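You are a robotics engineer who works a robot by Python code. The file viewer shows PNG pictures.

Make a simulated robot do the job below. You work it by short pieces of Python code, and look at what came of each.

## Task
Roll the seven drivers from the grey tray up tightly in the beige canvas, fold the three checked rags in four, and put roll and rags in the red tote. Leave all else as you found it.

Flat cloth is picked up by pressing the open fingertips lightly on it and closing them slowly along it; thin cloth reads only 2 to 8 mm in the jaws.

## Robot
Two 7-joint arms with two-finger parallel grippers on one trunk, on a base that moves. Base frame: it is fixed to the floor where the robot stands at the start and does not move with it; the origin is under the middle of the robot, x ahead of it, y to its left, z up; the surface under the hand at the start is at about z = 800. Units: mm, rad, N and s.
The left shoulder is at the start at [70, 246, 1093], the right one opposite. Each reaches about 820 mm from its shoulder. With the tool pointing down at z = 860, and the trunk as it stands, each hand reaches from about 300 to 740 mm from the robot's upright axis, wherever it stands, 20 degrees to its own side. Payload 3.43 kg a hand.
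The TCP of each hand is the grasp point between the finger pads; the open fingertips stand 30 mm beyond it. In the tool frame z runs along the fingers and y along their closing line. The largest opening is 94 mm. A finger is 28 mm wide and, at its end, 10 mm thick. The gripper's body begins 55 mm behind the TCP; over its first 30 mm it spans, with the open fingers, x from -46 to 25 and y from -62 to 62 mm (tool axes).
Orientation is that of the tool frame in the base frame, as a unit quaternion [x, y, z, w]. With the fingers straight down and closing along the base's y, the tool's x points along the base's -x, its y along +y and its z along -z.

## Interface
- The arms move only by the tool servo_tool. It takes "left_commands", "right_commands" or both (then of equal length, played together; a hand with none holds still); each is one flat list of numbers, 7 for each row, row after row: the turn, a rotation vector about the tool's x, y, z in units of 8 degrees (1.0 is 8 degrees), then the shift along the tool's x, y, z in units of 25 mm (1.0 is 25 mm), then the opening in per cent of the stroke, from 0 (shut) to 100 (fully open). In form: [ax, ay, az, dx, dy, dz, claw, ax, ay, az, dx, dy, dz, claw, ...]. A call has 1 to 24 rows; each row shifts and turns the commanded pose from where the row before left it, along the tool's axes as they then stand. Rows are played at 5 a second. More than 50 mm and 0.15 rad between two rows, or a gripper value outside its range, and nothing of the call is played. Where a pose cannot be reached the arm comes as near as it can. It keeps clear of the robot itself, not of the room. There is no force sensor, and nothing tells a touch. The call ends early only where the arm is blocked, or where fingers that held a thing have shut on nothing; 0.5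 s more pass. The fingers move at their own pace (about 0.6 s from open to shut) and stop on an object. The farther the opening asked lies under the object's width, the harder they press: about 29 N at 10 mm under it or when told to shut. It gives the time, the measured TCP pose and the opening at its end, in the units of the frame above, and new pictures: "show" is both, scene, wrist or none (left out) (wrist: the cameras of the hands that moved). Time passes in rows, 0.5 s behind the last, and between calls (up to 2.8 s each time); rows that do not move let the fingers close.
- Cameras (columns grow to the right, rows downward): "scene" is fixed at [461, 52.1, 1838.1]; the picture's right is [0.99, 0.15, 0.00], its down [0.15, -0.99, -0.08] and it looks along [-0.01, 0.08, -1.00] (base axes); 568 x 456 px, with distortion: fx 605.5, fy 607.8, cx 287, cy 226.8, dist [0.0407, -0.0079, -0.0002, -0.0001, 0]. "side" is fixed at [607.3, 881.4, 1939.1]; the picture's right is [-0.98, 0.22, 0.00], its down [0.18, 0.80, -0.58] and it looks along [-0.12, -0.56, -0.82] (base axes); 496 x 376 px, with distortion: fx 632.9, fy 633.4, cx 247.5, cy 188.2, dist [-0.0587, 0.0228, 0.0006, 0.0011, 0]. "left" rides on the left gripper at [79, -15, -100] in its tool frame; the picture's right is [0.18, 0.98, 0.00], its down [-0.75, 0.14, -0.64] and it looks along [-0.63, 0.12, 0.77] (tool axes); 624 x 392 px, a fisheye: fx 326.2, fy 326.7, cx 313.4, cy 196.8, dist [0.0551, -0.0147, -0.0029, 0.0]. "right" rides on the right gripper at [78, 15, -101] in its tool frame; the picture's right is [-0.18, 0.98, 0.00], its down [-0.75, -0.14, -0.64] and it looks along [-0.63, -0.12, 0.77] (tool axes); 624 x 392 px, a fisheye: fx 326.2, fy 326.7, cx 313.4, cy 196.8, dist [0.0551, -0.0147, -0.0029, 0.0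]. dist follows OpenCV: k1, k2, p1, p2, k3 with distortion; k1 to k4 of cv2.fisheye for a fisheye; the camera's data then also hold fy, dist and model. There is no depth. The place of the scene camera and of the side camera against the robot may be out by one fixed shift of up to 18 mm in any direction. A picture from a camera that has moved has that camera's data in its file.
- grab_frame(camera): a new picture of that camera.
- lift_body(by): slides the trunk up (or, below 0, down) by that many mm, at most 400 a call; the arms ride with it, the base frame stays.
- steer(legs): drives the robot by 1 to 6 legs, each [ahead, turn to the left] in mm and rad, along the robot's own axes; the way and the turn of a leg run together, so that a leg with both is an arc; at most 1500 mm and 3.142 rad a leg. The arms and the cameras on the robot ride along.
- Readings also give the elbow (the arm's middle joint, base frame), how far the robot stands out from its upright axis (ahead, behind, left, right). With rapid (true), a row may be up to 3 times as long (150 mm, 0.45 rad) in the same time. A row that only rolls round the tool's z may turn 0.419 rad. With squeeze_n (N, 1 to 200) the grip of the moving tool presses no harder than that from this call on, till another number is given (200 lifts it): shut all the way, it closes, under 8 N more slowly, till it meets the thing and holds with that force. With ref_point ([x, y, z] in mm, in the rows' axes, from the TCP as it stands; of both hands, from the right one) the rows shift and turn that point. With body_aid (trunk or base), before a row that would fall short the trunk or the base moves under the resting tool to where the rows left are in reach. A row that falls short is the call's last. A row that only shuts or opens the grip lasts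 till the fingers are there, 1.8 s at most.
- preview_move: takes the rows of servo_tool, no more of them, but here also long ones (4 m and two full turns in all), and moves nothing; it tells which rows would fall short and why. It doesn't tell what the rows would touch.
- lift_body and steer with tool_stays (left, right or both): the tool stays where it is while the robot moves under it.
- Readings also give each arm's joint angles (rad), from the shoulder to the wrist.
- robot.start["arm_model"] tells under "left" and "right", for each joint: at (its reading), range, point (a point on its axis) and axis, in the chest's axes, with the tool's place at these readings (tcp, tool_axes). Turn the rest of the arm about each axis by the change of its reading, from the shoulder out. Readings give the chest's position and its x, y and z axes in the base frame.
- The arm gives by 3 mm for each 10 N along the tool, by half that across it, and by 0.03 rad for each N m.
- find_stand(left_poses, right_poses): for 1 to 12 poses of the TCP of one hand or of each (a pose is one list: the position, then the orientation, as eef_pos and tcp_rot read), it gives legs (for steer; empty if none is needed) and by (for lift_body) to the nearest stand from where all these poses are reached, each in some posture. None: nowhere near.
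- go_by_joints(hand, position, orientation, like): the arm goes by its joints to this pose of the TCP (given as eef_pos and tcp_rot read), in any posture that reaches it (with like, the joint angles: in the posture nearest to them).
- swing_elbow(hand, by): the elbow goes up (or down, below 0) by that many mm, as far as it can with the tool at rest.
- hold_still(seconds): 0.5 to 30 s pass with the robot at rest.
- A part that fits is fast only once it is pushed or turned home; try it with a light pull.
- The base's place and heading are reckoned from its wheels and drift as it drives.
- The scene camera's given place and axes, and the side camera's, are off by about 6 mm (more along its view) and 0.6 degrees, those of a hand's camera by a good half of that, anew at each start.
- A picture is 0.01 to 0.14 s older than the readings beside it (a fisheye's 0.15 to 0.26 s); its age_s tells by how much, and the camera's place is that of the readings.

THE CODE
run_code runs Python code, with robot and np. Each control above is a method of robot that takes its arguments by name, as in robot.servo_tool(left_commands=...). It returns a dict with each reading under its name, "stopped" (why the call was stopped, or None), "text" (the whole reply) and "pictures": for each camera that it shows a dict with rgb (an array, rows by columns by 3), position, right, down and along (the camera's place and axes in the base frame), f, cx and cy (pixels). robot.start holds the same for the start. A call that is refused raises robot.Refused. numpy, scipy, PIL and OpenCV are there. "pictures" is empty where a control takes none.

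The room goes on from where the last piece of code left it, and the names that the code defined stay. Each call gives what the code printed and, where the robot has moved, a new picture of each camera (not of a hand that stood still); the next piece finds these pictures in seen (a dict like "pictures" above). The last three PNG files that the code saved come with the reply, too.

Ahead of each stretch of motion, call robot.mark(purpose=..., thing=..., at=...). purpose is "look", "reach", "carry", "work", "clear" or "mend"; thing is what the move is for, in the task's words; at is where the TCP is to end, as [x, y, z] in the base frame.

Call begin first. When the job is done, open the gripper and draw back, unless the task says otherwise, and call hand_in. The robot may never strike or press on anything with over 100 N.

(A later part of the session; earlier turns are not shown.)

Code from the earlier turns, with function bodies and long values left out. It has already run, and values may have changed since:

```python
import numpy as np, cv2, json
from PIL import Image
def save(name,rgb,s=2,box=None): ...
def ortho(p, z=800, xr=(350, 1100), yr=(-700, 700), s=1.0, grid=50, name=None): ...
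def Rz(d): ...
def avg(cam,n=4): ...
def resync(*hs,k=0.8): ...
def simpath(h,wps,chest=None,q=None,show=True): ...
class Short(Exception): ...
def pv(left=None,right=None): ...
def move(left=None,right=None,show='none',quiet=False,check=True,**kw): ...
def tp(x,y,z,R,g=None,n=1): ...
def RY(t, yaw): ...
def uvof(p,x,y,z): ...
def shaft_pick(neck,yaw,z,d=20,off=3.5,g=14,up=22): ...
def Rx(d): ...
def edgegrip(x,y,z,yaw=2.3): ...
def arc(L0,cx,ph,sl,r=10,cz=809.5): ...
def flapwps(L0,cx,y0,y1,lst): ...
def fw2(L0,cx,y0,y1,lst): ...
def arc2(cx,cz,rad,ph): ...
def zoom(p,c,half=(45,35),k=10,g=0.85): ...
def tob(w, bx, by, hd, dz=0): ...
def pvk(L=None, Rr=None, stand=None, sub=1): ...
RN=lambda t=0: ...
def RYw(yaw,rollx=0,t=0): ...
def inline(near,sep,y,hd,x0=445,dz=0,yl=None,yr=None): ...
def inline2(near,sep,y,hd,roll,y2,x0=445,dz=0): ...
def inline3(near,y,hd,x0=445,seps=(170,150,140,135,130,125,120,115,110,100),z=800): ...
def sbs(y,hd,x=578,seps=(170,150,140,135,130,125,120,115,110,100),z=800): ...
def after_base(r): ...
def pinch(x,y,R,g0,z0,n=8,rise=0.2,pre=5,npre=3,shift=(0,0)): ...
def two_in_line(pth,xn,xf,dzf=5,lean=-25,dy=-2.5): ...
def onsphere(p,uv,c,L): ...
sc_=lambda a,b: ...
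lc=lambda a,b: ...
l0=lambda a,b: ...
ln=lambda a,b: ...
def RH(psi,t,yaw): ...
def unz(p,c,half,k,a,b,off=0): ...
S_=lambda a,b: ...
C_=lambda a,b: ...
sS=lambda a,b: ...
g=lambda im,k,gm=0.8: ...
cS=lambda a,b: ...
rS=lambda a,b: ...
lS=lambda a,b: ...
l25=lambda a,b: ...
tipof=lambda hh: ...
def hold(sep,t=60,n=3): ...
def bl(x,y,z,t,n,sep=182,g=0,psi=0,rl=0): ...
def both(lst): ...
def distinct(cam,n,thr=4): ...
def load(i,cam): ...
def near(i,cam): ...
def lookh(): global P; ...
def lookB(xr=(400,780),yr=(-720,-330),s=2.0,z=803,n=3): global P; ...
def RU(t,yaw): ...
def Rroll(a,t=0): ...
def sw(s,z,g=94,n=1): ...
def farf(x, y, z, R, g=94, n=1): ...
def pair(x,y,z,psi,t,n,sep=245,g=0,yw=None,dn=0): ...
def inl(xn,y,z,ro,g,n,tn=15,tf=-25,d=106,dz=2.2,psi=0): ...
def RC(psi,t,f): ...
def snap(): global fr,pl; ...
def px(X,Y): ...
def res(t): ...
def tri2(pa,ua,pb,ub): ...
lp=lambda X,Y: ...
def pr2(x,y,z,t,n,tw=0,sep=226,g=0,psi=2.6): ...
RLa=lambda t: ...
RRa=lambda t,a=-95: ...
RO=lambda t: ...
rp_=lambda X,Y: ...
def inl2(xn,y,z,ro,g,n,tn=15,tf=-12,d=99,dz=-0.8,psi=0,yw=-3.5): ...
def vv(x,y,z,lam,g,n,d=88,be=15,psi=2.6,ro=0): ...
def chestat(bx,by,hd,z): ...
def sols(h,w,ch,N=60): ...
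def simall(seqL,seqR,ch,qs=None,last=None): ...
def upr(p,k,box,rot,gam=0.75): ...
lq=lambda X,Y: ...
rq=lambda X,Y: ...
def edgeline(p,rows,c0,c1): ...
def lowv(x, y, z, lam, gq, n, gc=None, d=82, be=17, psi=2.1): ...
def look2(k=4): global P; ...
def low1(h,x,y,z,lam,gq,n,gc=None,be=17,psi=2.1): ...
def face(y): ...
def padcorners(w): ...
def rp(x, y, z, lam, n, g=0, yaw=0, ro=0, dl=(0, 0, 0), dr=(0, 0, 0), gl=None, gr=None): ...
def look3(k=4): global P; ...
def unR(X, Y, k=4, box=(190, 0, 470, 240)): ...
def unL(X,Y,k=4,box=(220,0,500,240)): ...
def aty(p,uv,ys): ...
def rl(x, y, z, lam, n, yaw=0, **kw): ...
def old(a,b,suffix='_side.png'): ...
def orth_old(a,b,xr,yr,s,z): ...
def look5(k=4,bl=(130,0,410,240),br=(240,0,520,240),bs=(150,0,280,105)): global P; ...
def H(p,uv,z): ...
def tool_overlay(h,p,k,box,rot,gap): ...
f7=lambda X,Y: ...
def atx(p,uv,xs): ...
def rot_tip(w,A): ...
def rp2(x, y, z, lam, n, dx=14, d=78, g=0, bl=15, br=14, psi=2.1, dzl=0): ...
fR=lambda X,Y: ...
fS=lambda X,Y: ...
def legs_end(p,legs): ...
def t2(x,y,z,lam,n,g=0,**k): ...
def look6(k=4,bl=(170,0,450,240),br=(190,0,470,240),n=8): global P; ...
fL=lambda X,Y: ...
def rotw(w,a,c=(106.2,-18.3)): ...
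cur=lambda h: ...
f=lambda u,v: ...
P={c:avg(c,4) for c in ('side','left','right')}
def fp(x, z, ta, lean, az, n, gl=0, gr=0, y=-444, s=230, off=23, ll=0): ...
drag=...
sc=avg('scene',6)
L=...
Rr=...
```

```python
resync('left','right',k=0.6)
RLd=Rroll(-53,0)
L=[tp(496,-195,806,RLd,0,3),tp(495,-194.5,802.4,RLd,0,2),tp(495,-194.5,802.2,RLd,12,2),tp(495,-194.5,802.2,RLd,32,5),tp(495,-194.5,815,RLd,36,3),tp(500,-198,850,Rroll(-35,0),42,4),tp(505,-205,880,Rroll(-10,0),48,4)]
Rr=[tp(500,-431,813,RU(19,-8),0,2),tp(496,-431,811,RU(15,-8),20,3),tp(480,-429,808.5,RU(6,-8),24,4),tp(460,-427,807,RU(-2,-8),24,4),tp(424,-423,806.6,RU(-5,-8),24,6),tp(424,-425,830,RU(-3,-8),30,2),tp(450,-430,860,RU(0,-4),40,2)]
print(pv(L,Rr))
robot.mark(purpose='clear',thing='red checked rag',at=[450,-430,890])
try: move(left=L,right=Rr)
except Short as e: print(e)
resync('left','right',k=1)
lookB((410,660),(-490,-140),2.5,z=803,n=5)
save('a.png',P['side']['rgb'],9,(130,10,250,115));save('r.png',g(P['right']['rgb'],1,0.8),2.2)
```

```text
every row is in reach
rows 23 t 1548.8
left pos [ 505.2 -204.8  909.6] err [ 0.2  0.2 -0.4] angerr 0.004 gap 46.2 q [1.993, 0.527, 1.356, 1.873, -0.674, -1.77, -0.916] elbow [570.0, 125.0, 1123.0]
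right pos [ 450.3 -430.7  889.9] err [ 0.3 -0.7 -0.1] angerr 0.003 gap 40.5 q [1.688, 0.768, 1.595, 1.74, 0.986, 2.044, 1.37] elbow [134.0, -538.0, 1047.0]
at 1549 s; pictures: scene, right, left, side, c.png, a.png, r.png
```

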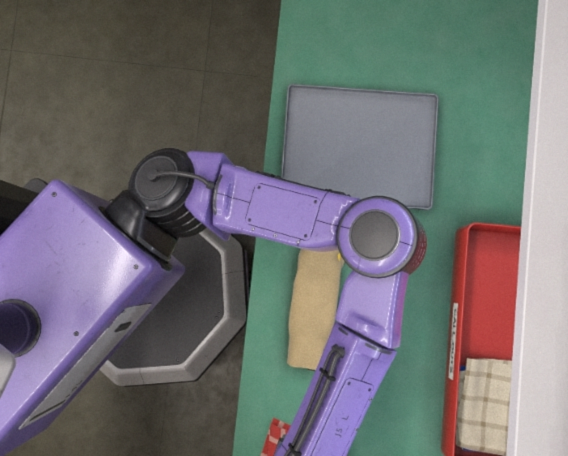

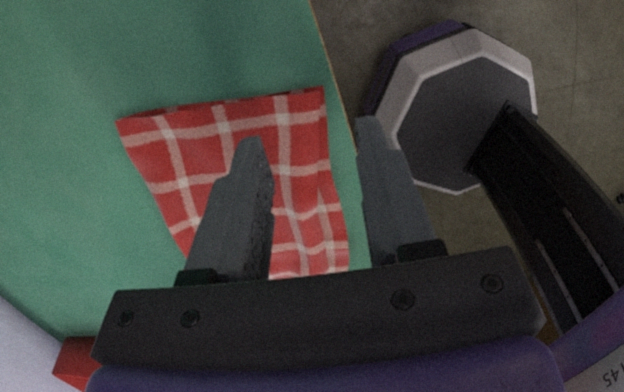

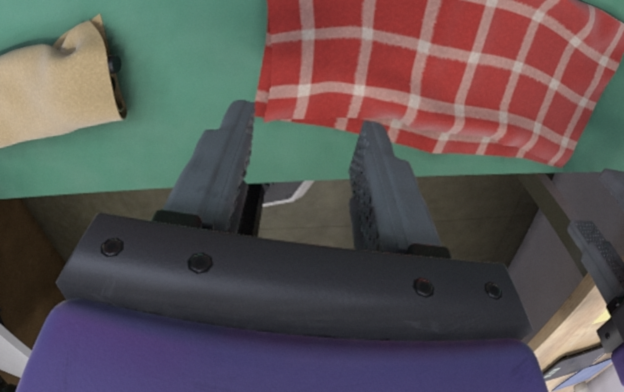

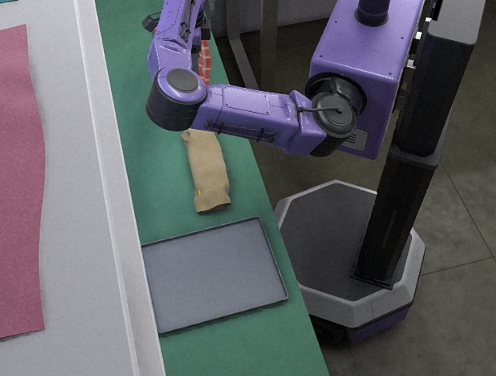

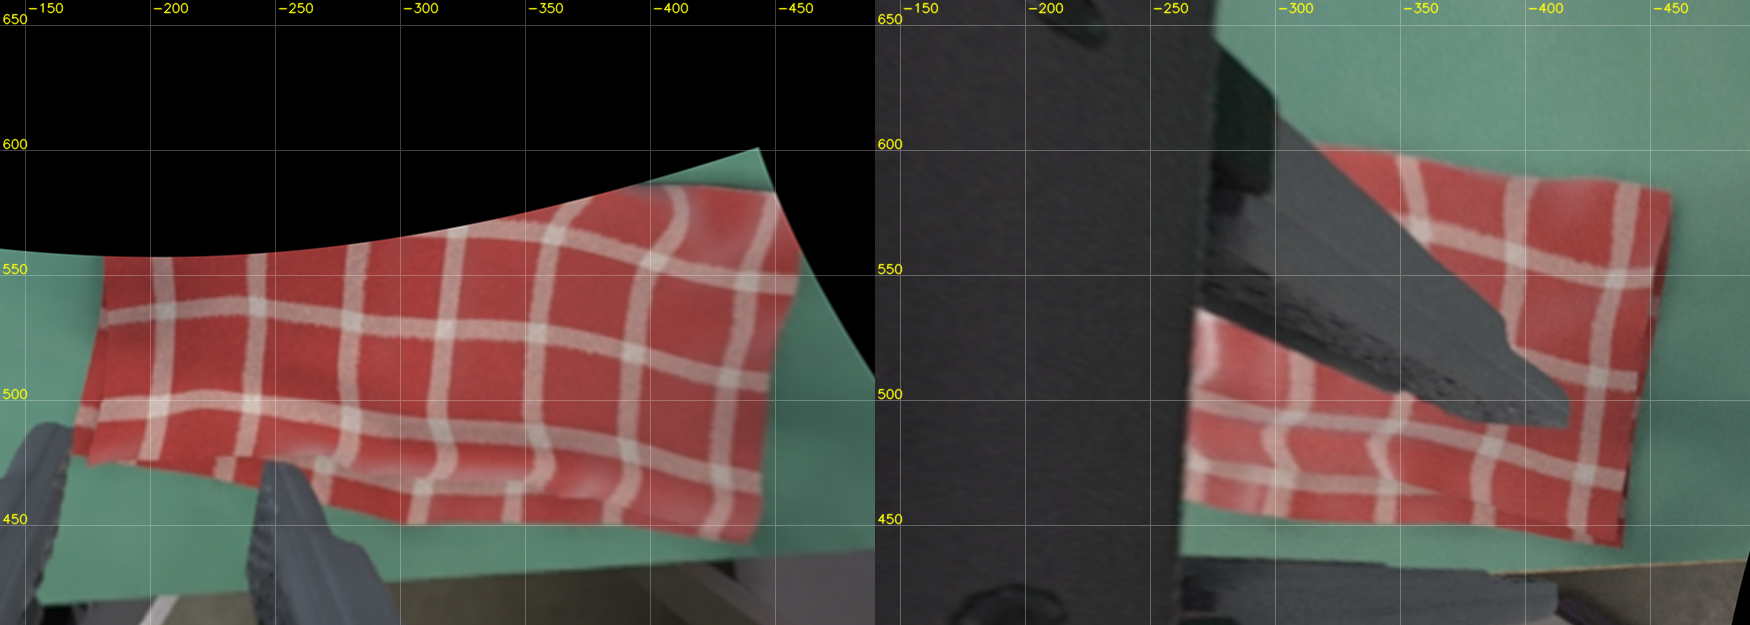

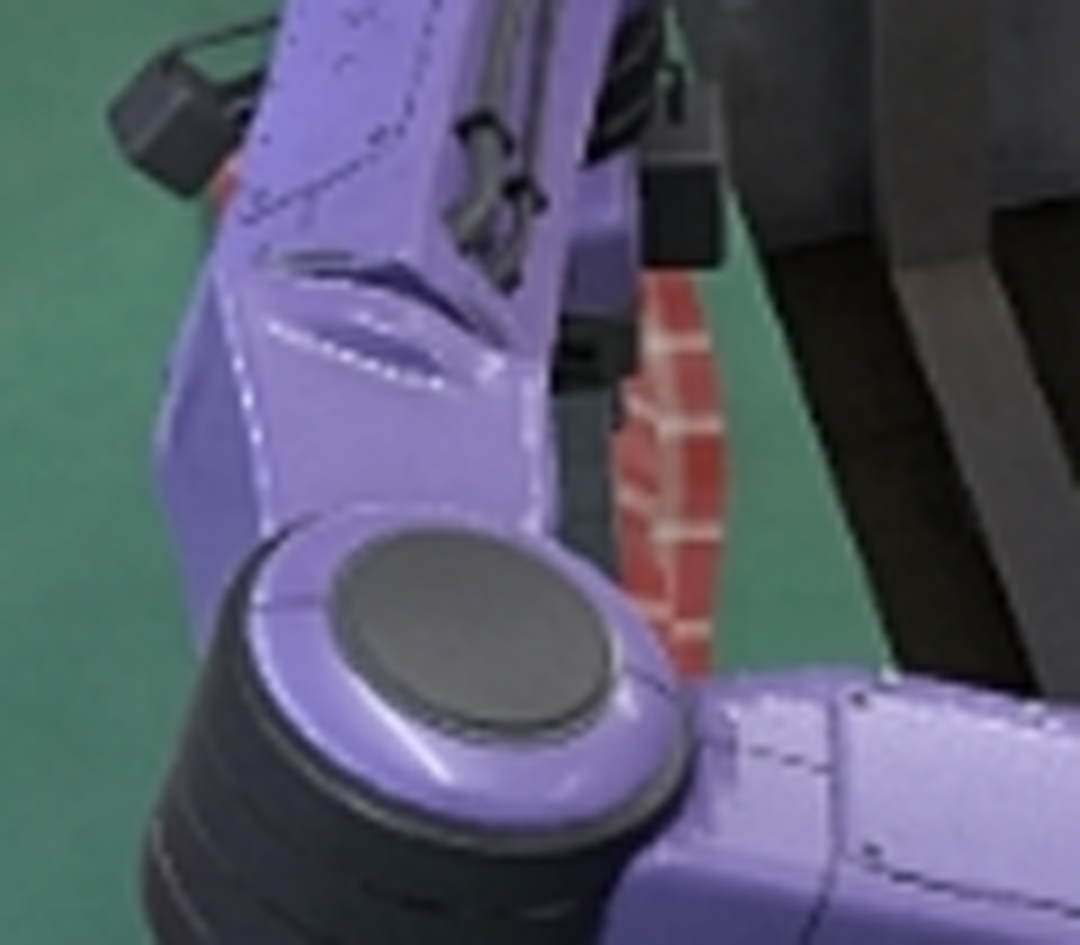

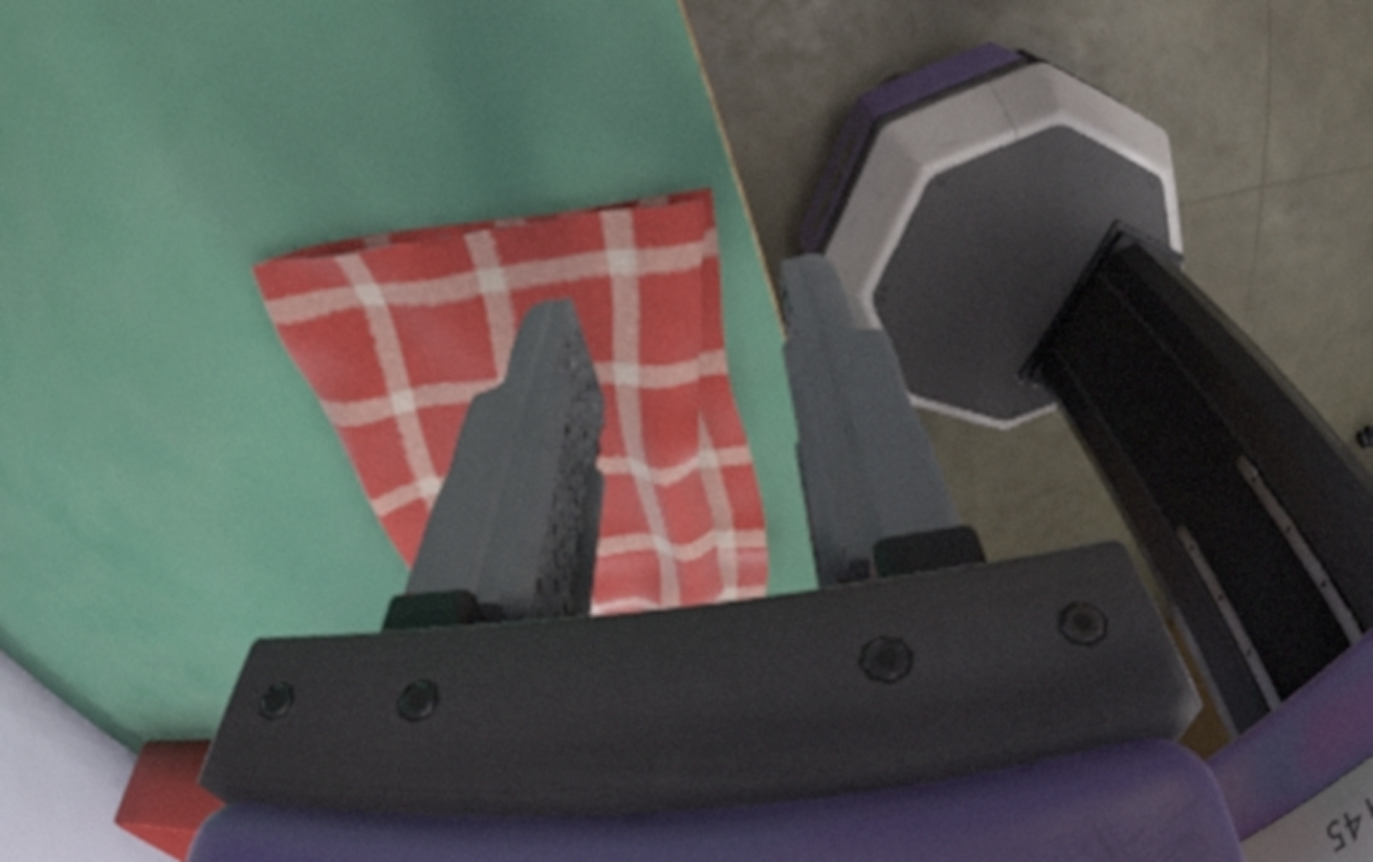

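```python
PS=-5
RN=Rz(PS)@Rroll(180,15);RFa=Rz(PS)@Rroll(0,-12)
L=[tp(498,-215,885,Rroll(50,2),50,8),tp(480,-250,875,Rroll(115,8),52,8),tp(470,-300,845,Rz(PS)@Rroll(172,15),52,7),tp(472,-309,822,RN,52,3)]
Rr=[tp(520,-425,875,Rroll(-62,-3),48,8),tp(585,-375,870,Rroll(-28,-10),54,8),tp(590,-324,848,Rz(PS)@Rroll(-2,-14),54,7),tp(579,-319,826,RFa,54,3)]
print(pv(L,Rr));simpath('left',L[-1:]);simpath('right',Rr[-2:])
robot.mark(purpose='reach',thing='red checked rag',at=[464,-308,851])
move(left=L,right=Rr);resync('left','right',k=1)
P={c:avg(c,8) for c in ('left','right')}
Image.fromarray(np.hstack([g(ortho(P['left'],803,(430,620),(-390,-240),5,grid=10),1,0.9),g(ortho(P['right'],803,(430,620),(-390,-240),5,grid=10),1,0.75)])).save('c.png')
Image.fromarray(np.vstack([g(P['right']['rgb'][30:230,40:600],1,0.7),g(P['left']['rgb'][30:230,20:580],1,0.85)])).resize((1680,1200),Image.BICUBIC).save('a.png')
```

```text
left hand would fall short: row 21 (row 21: the arm would meet the other arm; short by 10.0 mm and 0.157 rad; another posture of the arm reaches the last pose; with body_aid the robot looks for a place from which the rows are in reach)
left [ 464. -308.  851.] err 16.4 0.188 [ 1.13  0.01  2.02  1.64 -0.93 -2.86 -3.  ] elbow [513. -11. 908.] wrist [ 413. -305. 1036.]
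right [ 597. -325.  877.] err 0.0 0.000 [ 1.75 -0.12  1.28  0.65  1.21  2.21 -0.48] elbow [ 309. -361. 1064.] wrist [ 643. -329. 1062.]
right [ 585. -320.  855.] err 0.0 0.000 [ 1.73 -0.    1.34  0.88  1.2   2.09 -0.33] elbow [ 296. -392. 1058.] wrist [ 624. -323. 1041.]
Traceback (most recent call last):
  File "code558", line 7, in <module>
    move(left=L,right=Rr);resync('left','right',k=1)
    ~~~~^^^^^^^^^^^^^^^^^
  File "code65", line 18, in move
    if 'every row is in reach' not in t: raise Short('not moved; rows %d; '%n+t)
                                         ^^^^^^^^^^^^^^^^^^^^^^^^^^^^^^^^^^^^^^^
Short: not moved; rows 27; left hand would fall short: row 21 (row 21: the arm would meet the other arm; short by 10.0 mm and 0.157 rad; another posture of the arm reaches the last pose; with body_aid the robot looks for a place from which the rows are in reach)
at 1549 s; pictures: scene, side
```

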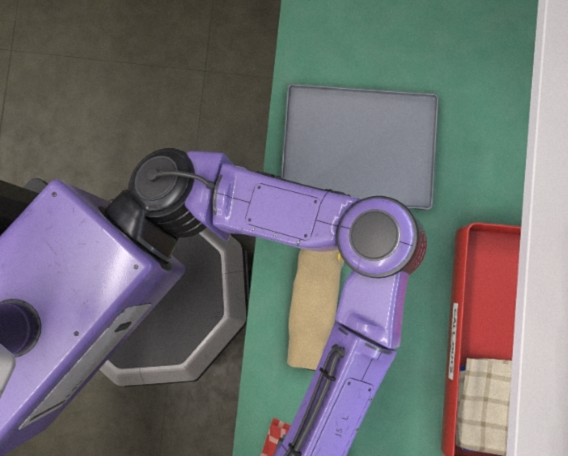

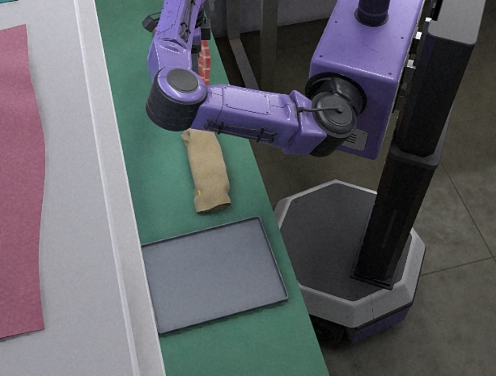

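```python
LF=Rz(PS)@Rroll(0,-12);RNr=Rz(PS)@Rroll(-180,15)
L=[tp(560,-235,880,Rz(PS)@Rroll(-2,-6),52,5),tp(588,-300,862,Rz(PS)@Rroll(0,-14),54,7),tp(584,-319,845,Rz(PS)@Rroll(0,-14),54,5),tp(579,-319,826,LF,54,3)]
Rr=[tp(452,-405,865,Rroll(-120,5),48,5),tp(460,-345,860,Rroll(-160,12),52,7),tp(469,-312,842,Rz(PS)@Rroll(-177,15),52,5),tp(472,-309,822,RNr,52,3)]
print(pv(L,Rr));q=simpath('left',L);q=simpath('right',Rr)
```

```text
every row is in reach
left [ 563. -235.  910.] err 0.0 0.000 [ 1.92  0.45  1.36  1.55 -0.57 -1.85 -1.06] elbow [ 572.   99. 1106.] wrist [ 583. -237. 1099.]
left [ 595. -301.  891.] err 0.0 0.000 [ 1.79  0.18  1.37  1.03 -0.43 -1.97 -1.19] elbow [ 552.   19. 1077.] wrist [ 641. -305. 1075.]
left [ 591. -320.  874.] err 0.0 0.000 [ 1.75  0.1   1.37  0.93 -0.45 -1.95 -1.22] elbow [ 542.   -2. 1065.] wrist [ 637. -324. 1058.]
left [ 585. -320.  855.] err 0.0 0.000 [ 1.73  0.12  1.35  1.   -0.53 -1.87 -1.22] elbow [ 546.    3. 1061.] wrist [ 625. -323. 1041.]
right [ 449. -405.  895.] err 0.1 0.001 [1.61 0.79 1.71 1.85 0.93 2.02 1.93] elbow [ 130. -541. 1032.] wrist [ 433. -405. 1084.]
right [ 454. -345.  889.] err 0.0 0.000 [1.45 0.72 1.86 2.   0.78 2.   2.81] elbow [ 147. -534. 1000.] wrist [ 414. -345. 1075.]
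right [ 461. -311.  871.] err 0.0 0.000 [1.09 0.53 2.15 2.04 0.24 2.35 3.  ] elbow [ 175. -499.  914.] wrist [ 412. -307. 1055.]
right [ 464. -308.  851.] err 0.0 0.000 [1.   0.49 2.18 2.04 0.13 2.37 3.  ] elbow [ 174. -487.  890.] wrist [ 415. -304. 1035.]
at 1549 s; pictures: scene, side
```

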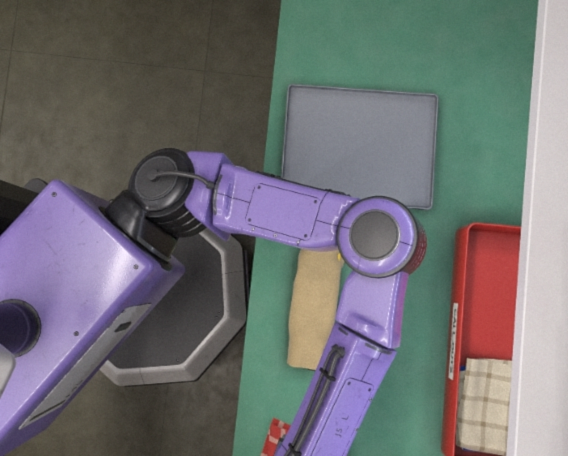

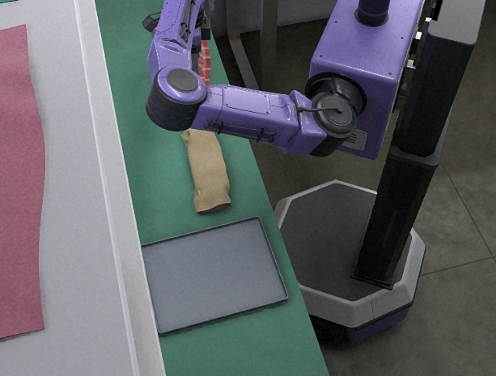

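```python
LF=Rz(PS)@Rroll(0,-13);RNr=Rz(PS)@Rroll(-180,12)
L=[tp(560,-235,880,Rz(PS)@Rroll(-2,-6),52,5),tp(588,-300,862,Rz(PS)@Rroll(0,-14),54,7),tp(584,-319,845,Rz(PS)@Rroll(0,-14),54,5),tp(579,-319,826,LF,54,3)]
Rr=[tp(452,-405,865,Rroll(-120,5),48,5),tp(460,-345,860,Rroll(-160,10),52,7),tp(469,-312,842,Rz(PS)@Rroll(-177,12),52,5),tp(472,-309,822,RNr,52,3)]
print(pv(L,Rr))
robot.mark(purpose='reach',thing='red checked rag',at=[466,-308,851])
move(left=L,right=Rr);resync('left','right',k=1)
P={c:avg(c,8) for c in ('left','right')}
Image.fromarray(np.hstack([g(ortho(P['left'],803,(430,620),(-390,-240),5,grid=10),1,0.9),g(ortho(P['right'],803,(430,620),(-390,-240),5,grid=10),1,0.75)])).save('c.png')
Image.fromarray(np.vstack([g(P['right']['rgb'][30:230,40:600],1,0.7),g(P['left']['rgb'][30:230,20:580],1,0.85)])).resize((1680,1200),Image.BICUBIC).save('a.png')
```

```text
every row is in reach
rows 20 t 1553.3
left pos [ 586.4 -318.8  855.2] err [ 0.7  0.8 -0. ] angerr 0.003 gap 52.3 q [1.733, 0.113, 1.342, 0.986, -0.501, -1.874, -1.234] elbow [545.0, 1.9, 1061.0]
right pos [ 465.3 -308.4  851.4] err [-0.5  0.1  0.1] angerr 0.001 gap 52.5 q [1.052, 0.49, 2.143, 1.993, 0.195, 2.377, 3.011] elbow [180.0, -490.0, 902.0]
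at 1553 s; pictures: scene, right, left, side, c.png, a.png
```

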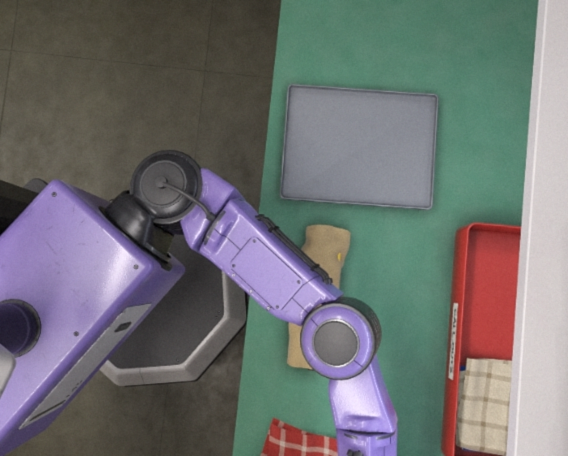

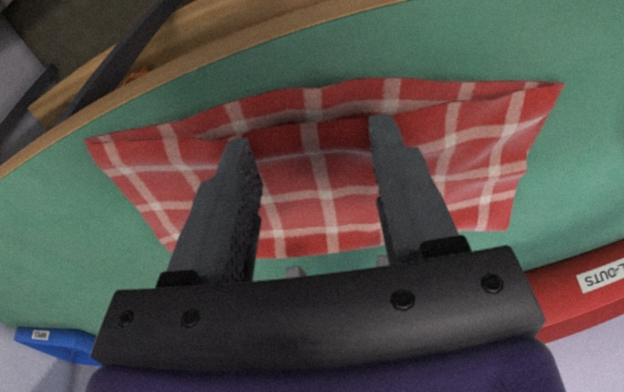

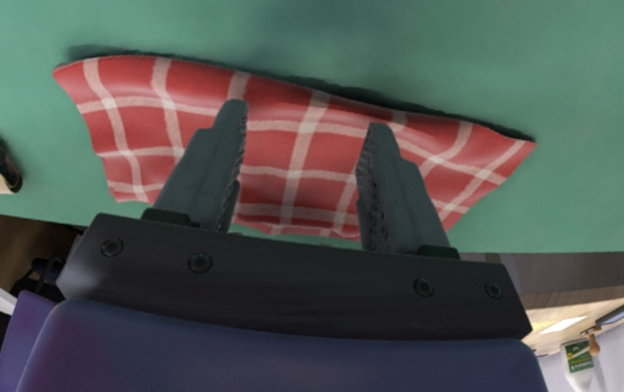

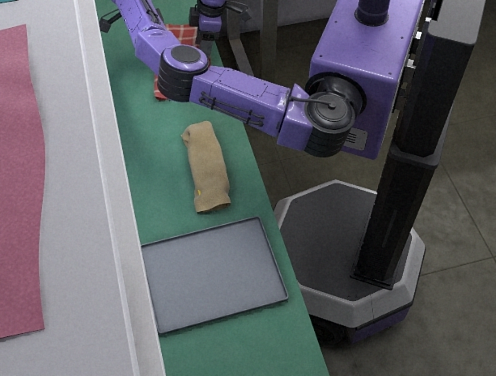

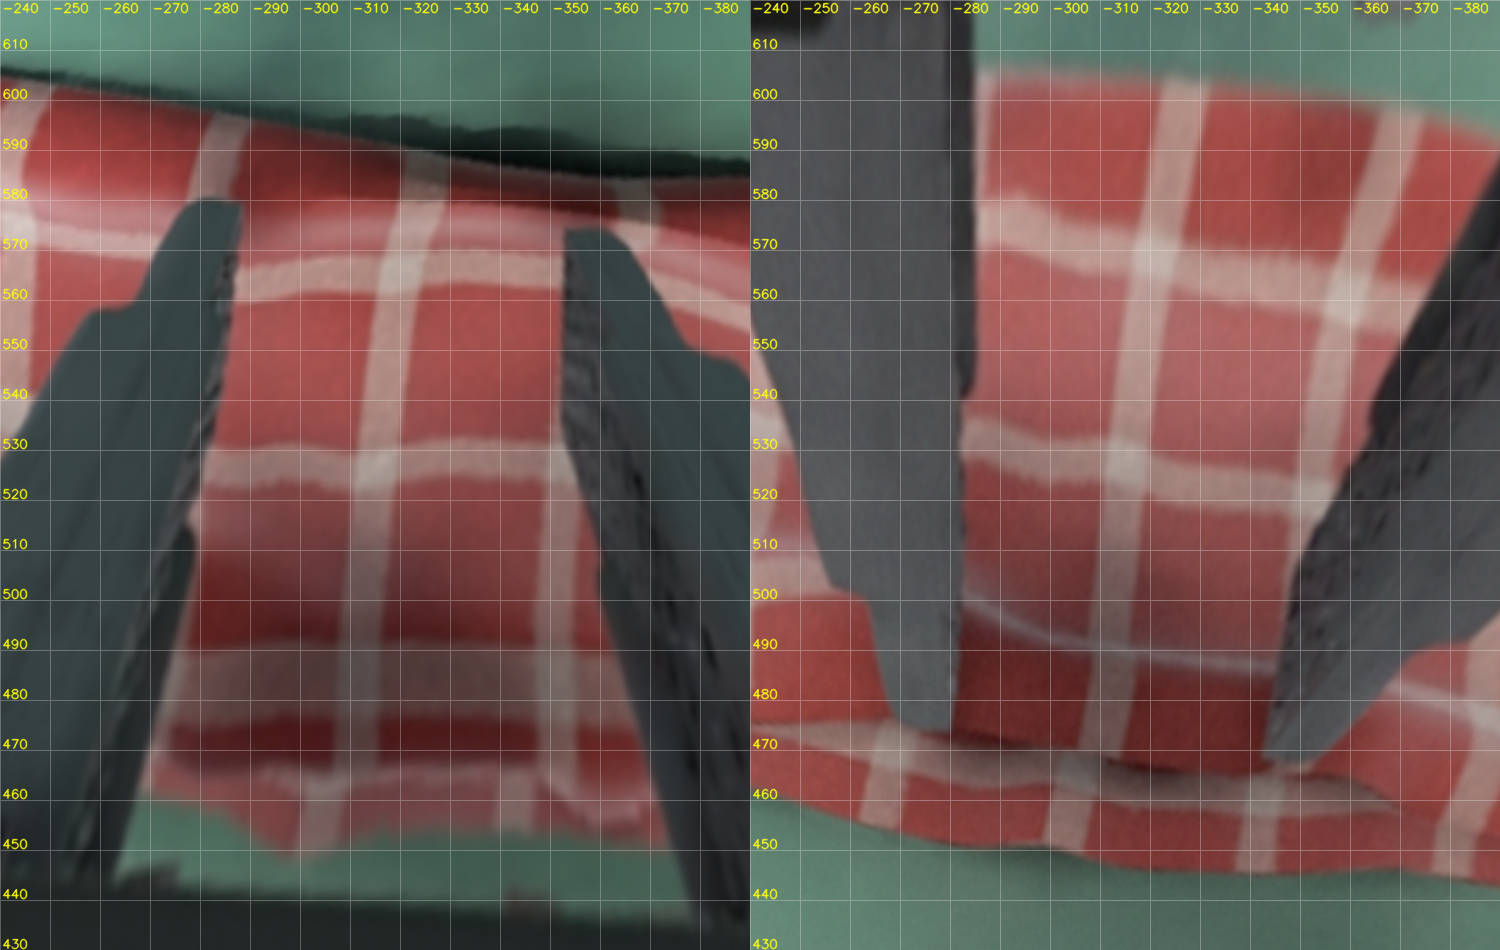

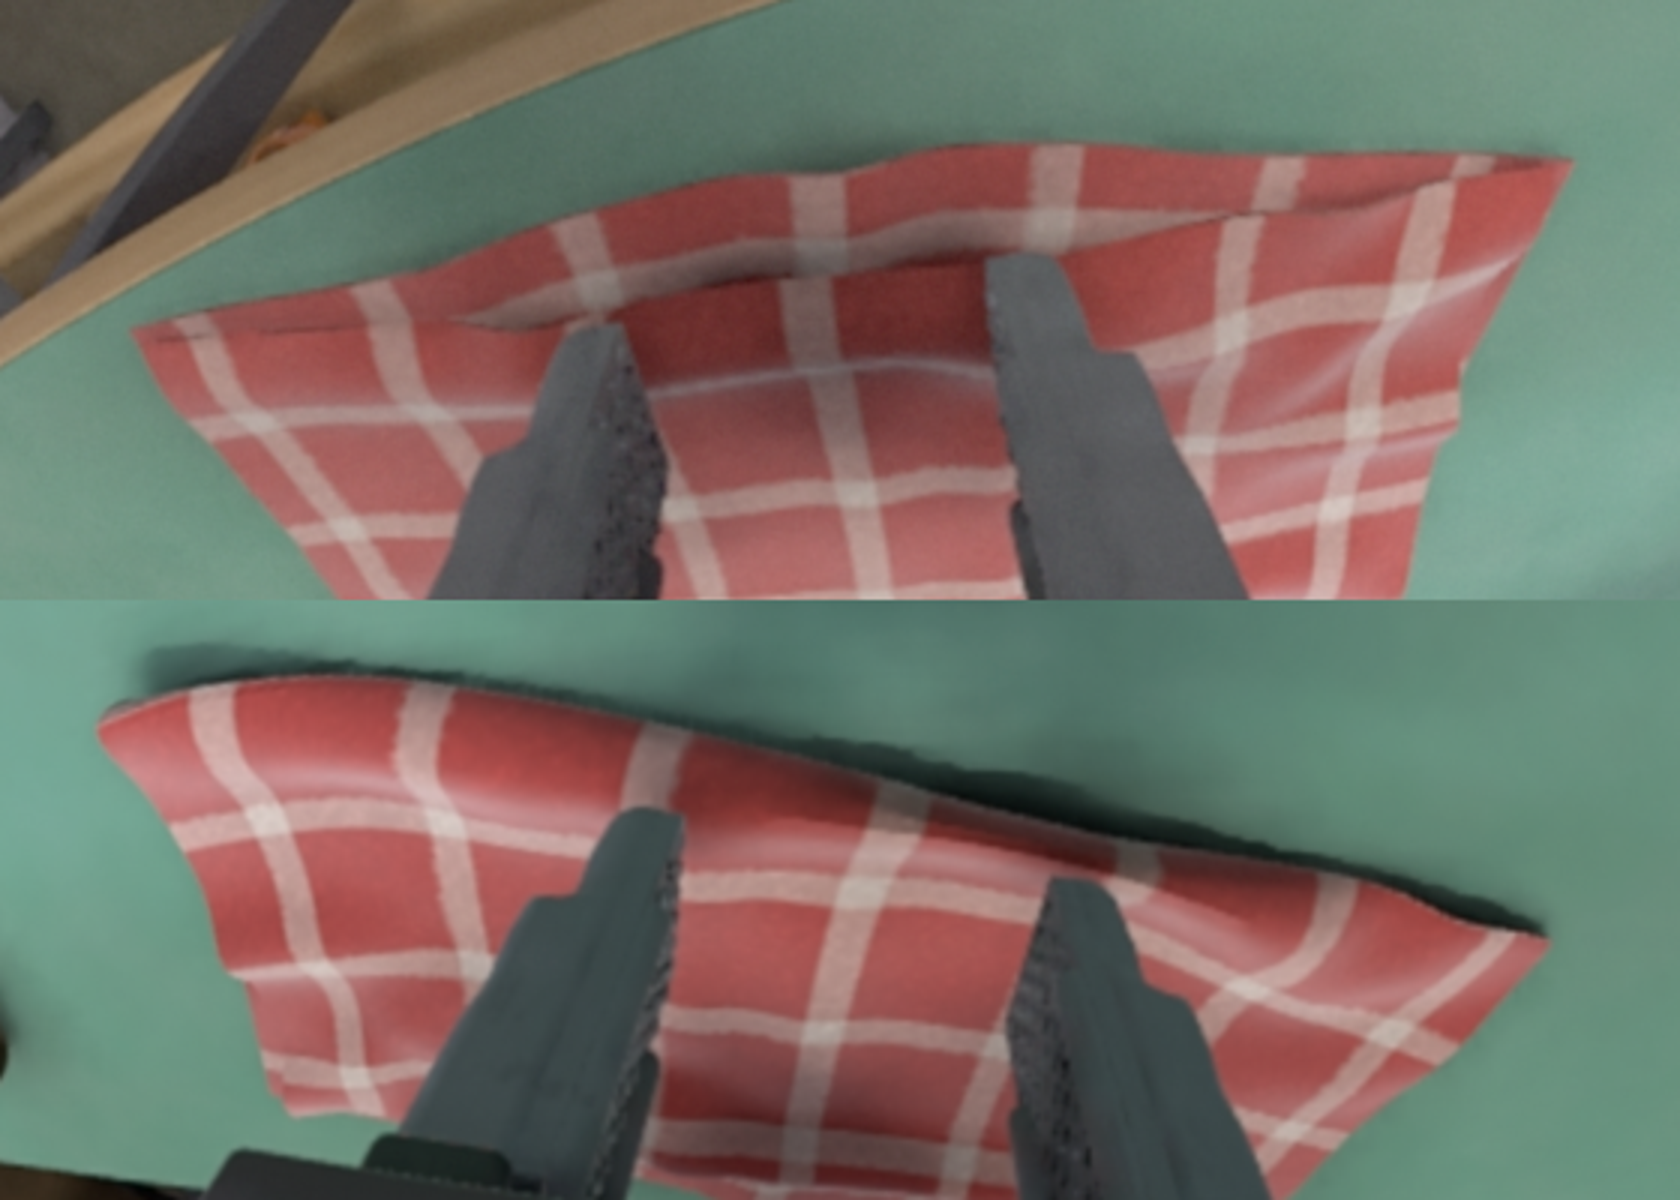

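```python
fr_=lambda u,v:(40+u/3-0.5,30+v/3-0.5);fl_=lambda u,v:(20+u/3-0.5,30+(v-600)/3-0.5)
print(H(P['right'],fr_(133,328),802),H(P['right'],fr_(1572,160),802),H(P['left'],fl_(100,735),804),H(P['left'],fl_(1548,940),804))
L=[tp(576.5,-317.5,812,LF,54,3)]+pinch(576.5,-317.5,LF,54,802.3,n=9,rise=0.22,pre=4,npre=2)
Rr=[tp(470,-303.5,812,RNr,54,3)]+pinch(470,-303.5,RNr,54,801.9,n=9,rise=0.22,pre=4,npre=2)
print(pv(L,Rr))
robot.mark(purpose='reach',thing='red checked rag',at=[464,-303,831])
try: move(left=L,right=Rr)
except Short as e: print(e)
print(tipof('left'),tipof('right'))
P={c:avg(c,6) for c in ('left','right')}
Image.fromarray(np.vstack([g(P['right']['rgb'][30:230,40:600],1,0.7),g(P['left']['rgb'][30:230,20:580],1,0.85)])).resize((1680,1200),Image.BICUBIC).save('a.png')
```

```text
[436.0, -433.0, 802.0] [476.0, -169.0, 802.0] [596.0, -172.0, 804.0] [580.0, -457.0, 804.0]
every row is in reach
rows 18 t 1569.2
left pos [ 582.4 -317.8  833.4] err [-0.8  0.3  0.3] angerr 0.008 gap 2.9 q [1.691, 0.117, 1.346, 1.0, -0.548, -1.838, -1.25] elbow [547.0, 3.0, 1048.0]
right pos [ 463.1 -301.9  834.2] err [-0.7  1.1  1.4] angerr 0.012 gap 7.4 q [0.997, 0.485, 2.142, 2.011, 0.154, 2.351, 3.025] elbow [175.0, -485.0, 888.0]
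[ 575.44557487 -317.20728854  804.22321703] [ 469.64244866 -302.46858244  804.9276055 ]
at 1569 s; pictures: scene, right, left, side, a.png
```

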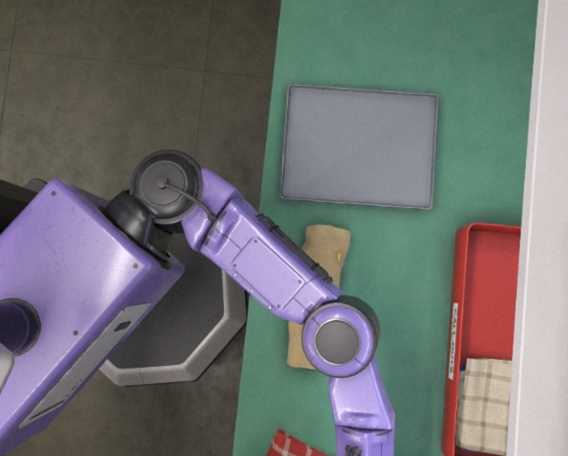

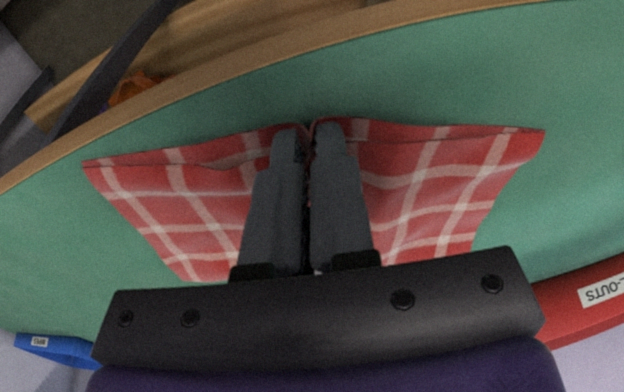

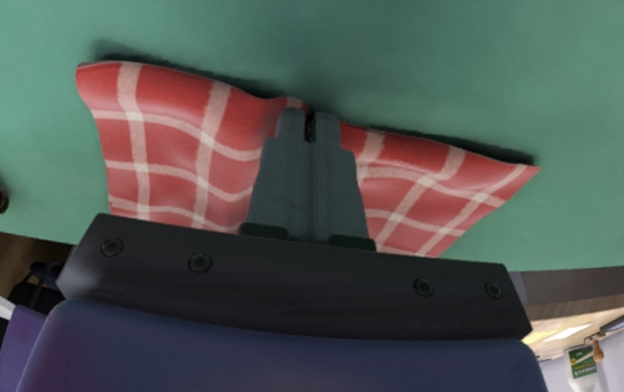

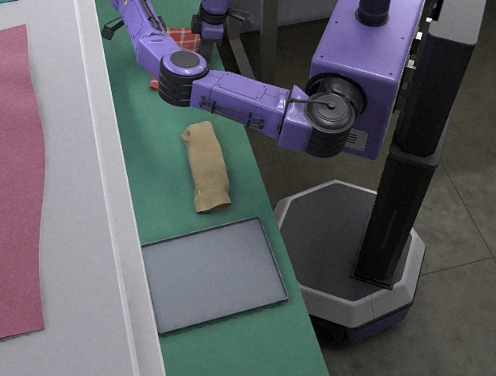

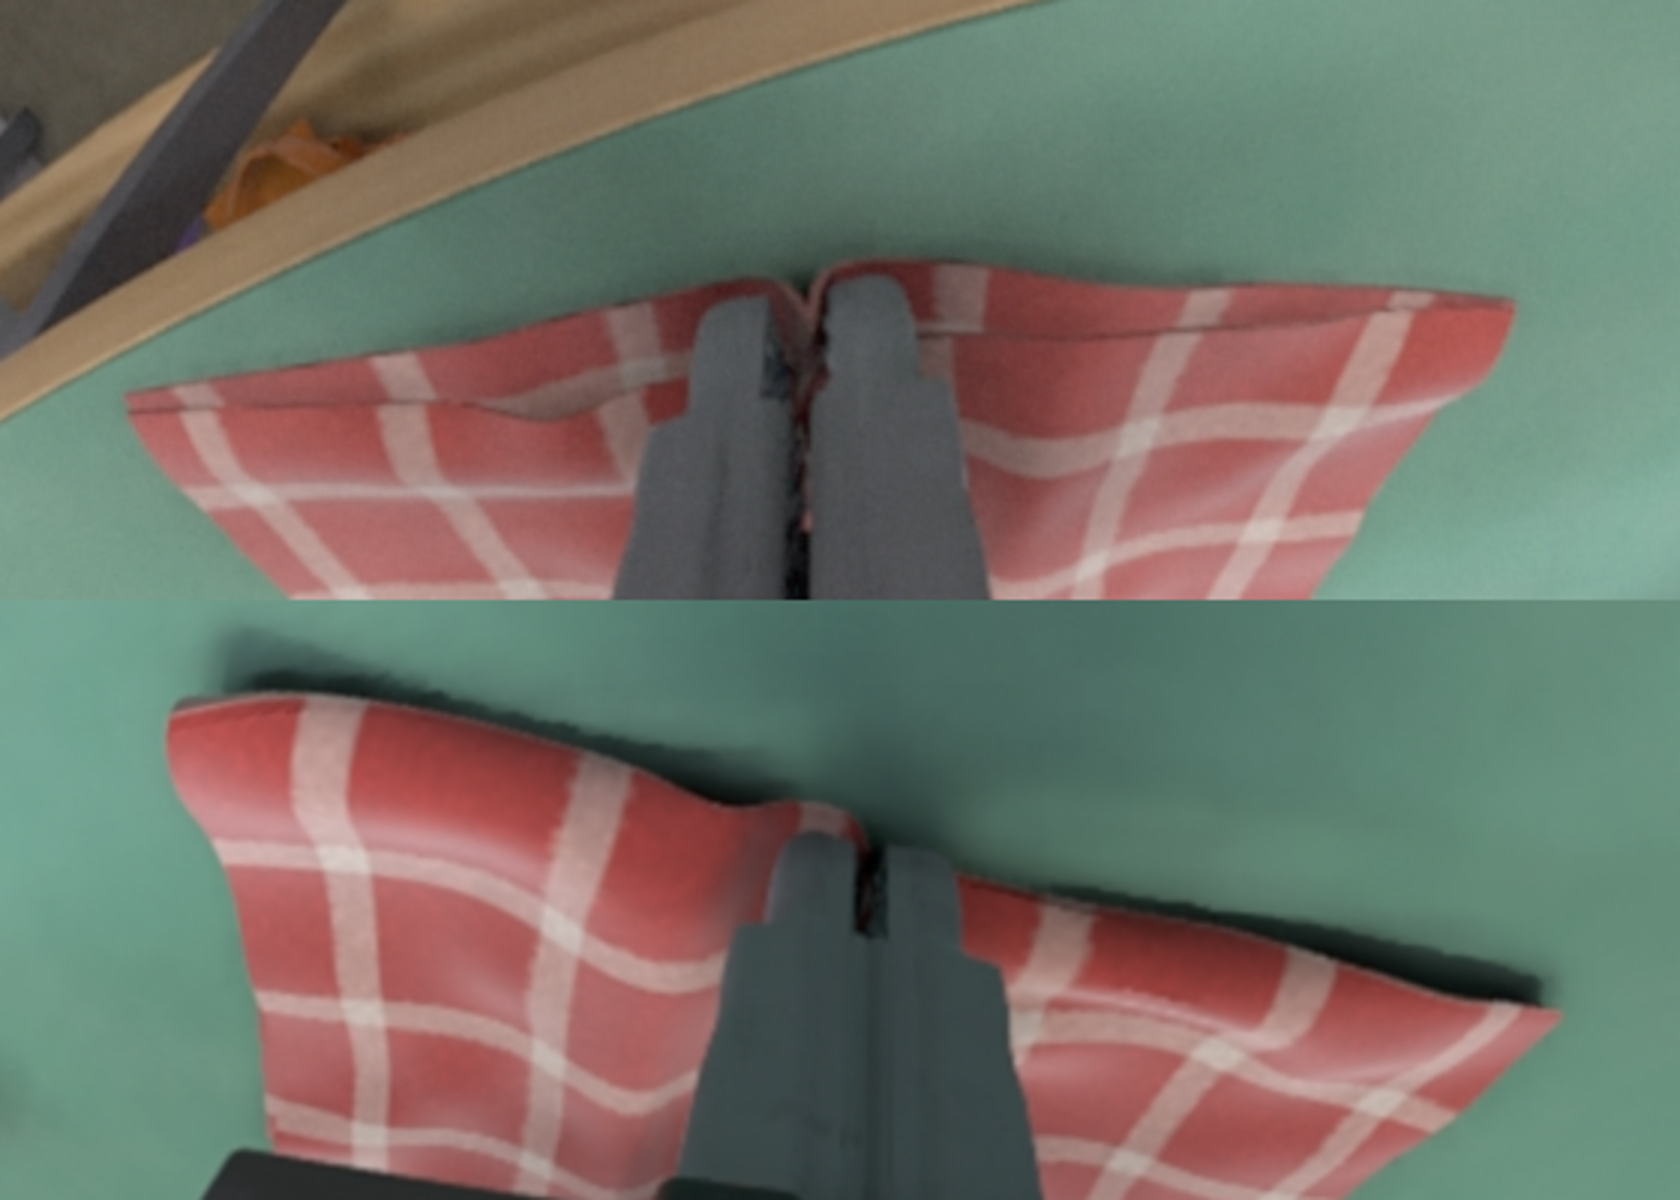

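```python
P={c:avg(c,12) for c in ('left','right')}
save('l.png',g(P['left']['rgb'],1,0.6),12,(245,75,385,175))
save('r.png',g(P['right']['rgb'],1,0.6),12,(245,100,385,200))
Image.fromarray(np.hstack([g(ortho(P['left'],803,(420,620),(-440,-180),3.3,grid=20),1,0.9),g(ortho(P['right'],803,(420,620),(-440,-180),3.3,grid=20),1,0.75)])).save('c.png')
```

```text
at 1569 s; pictures: l.png, r.png, c.png
```

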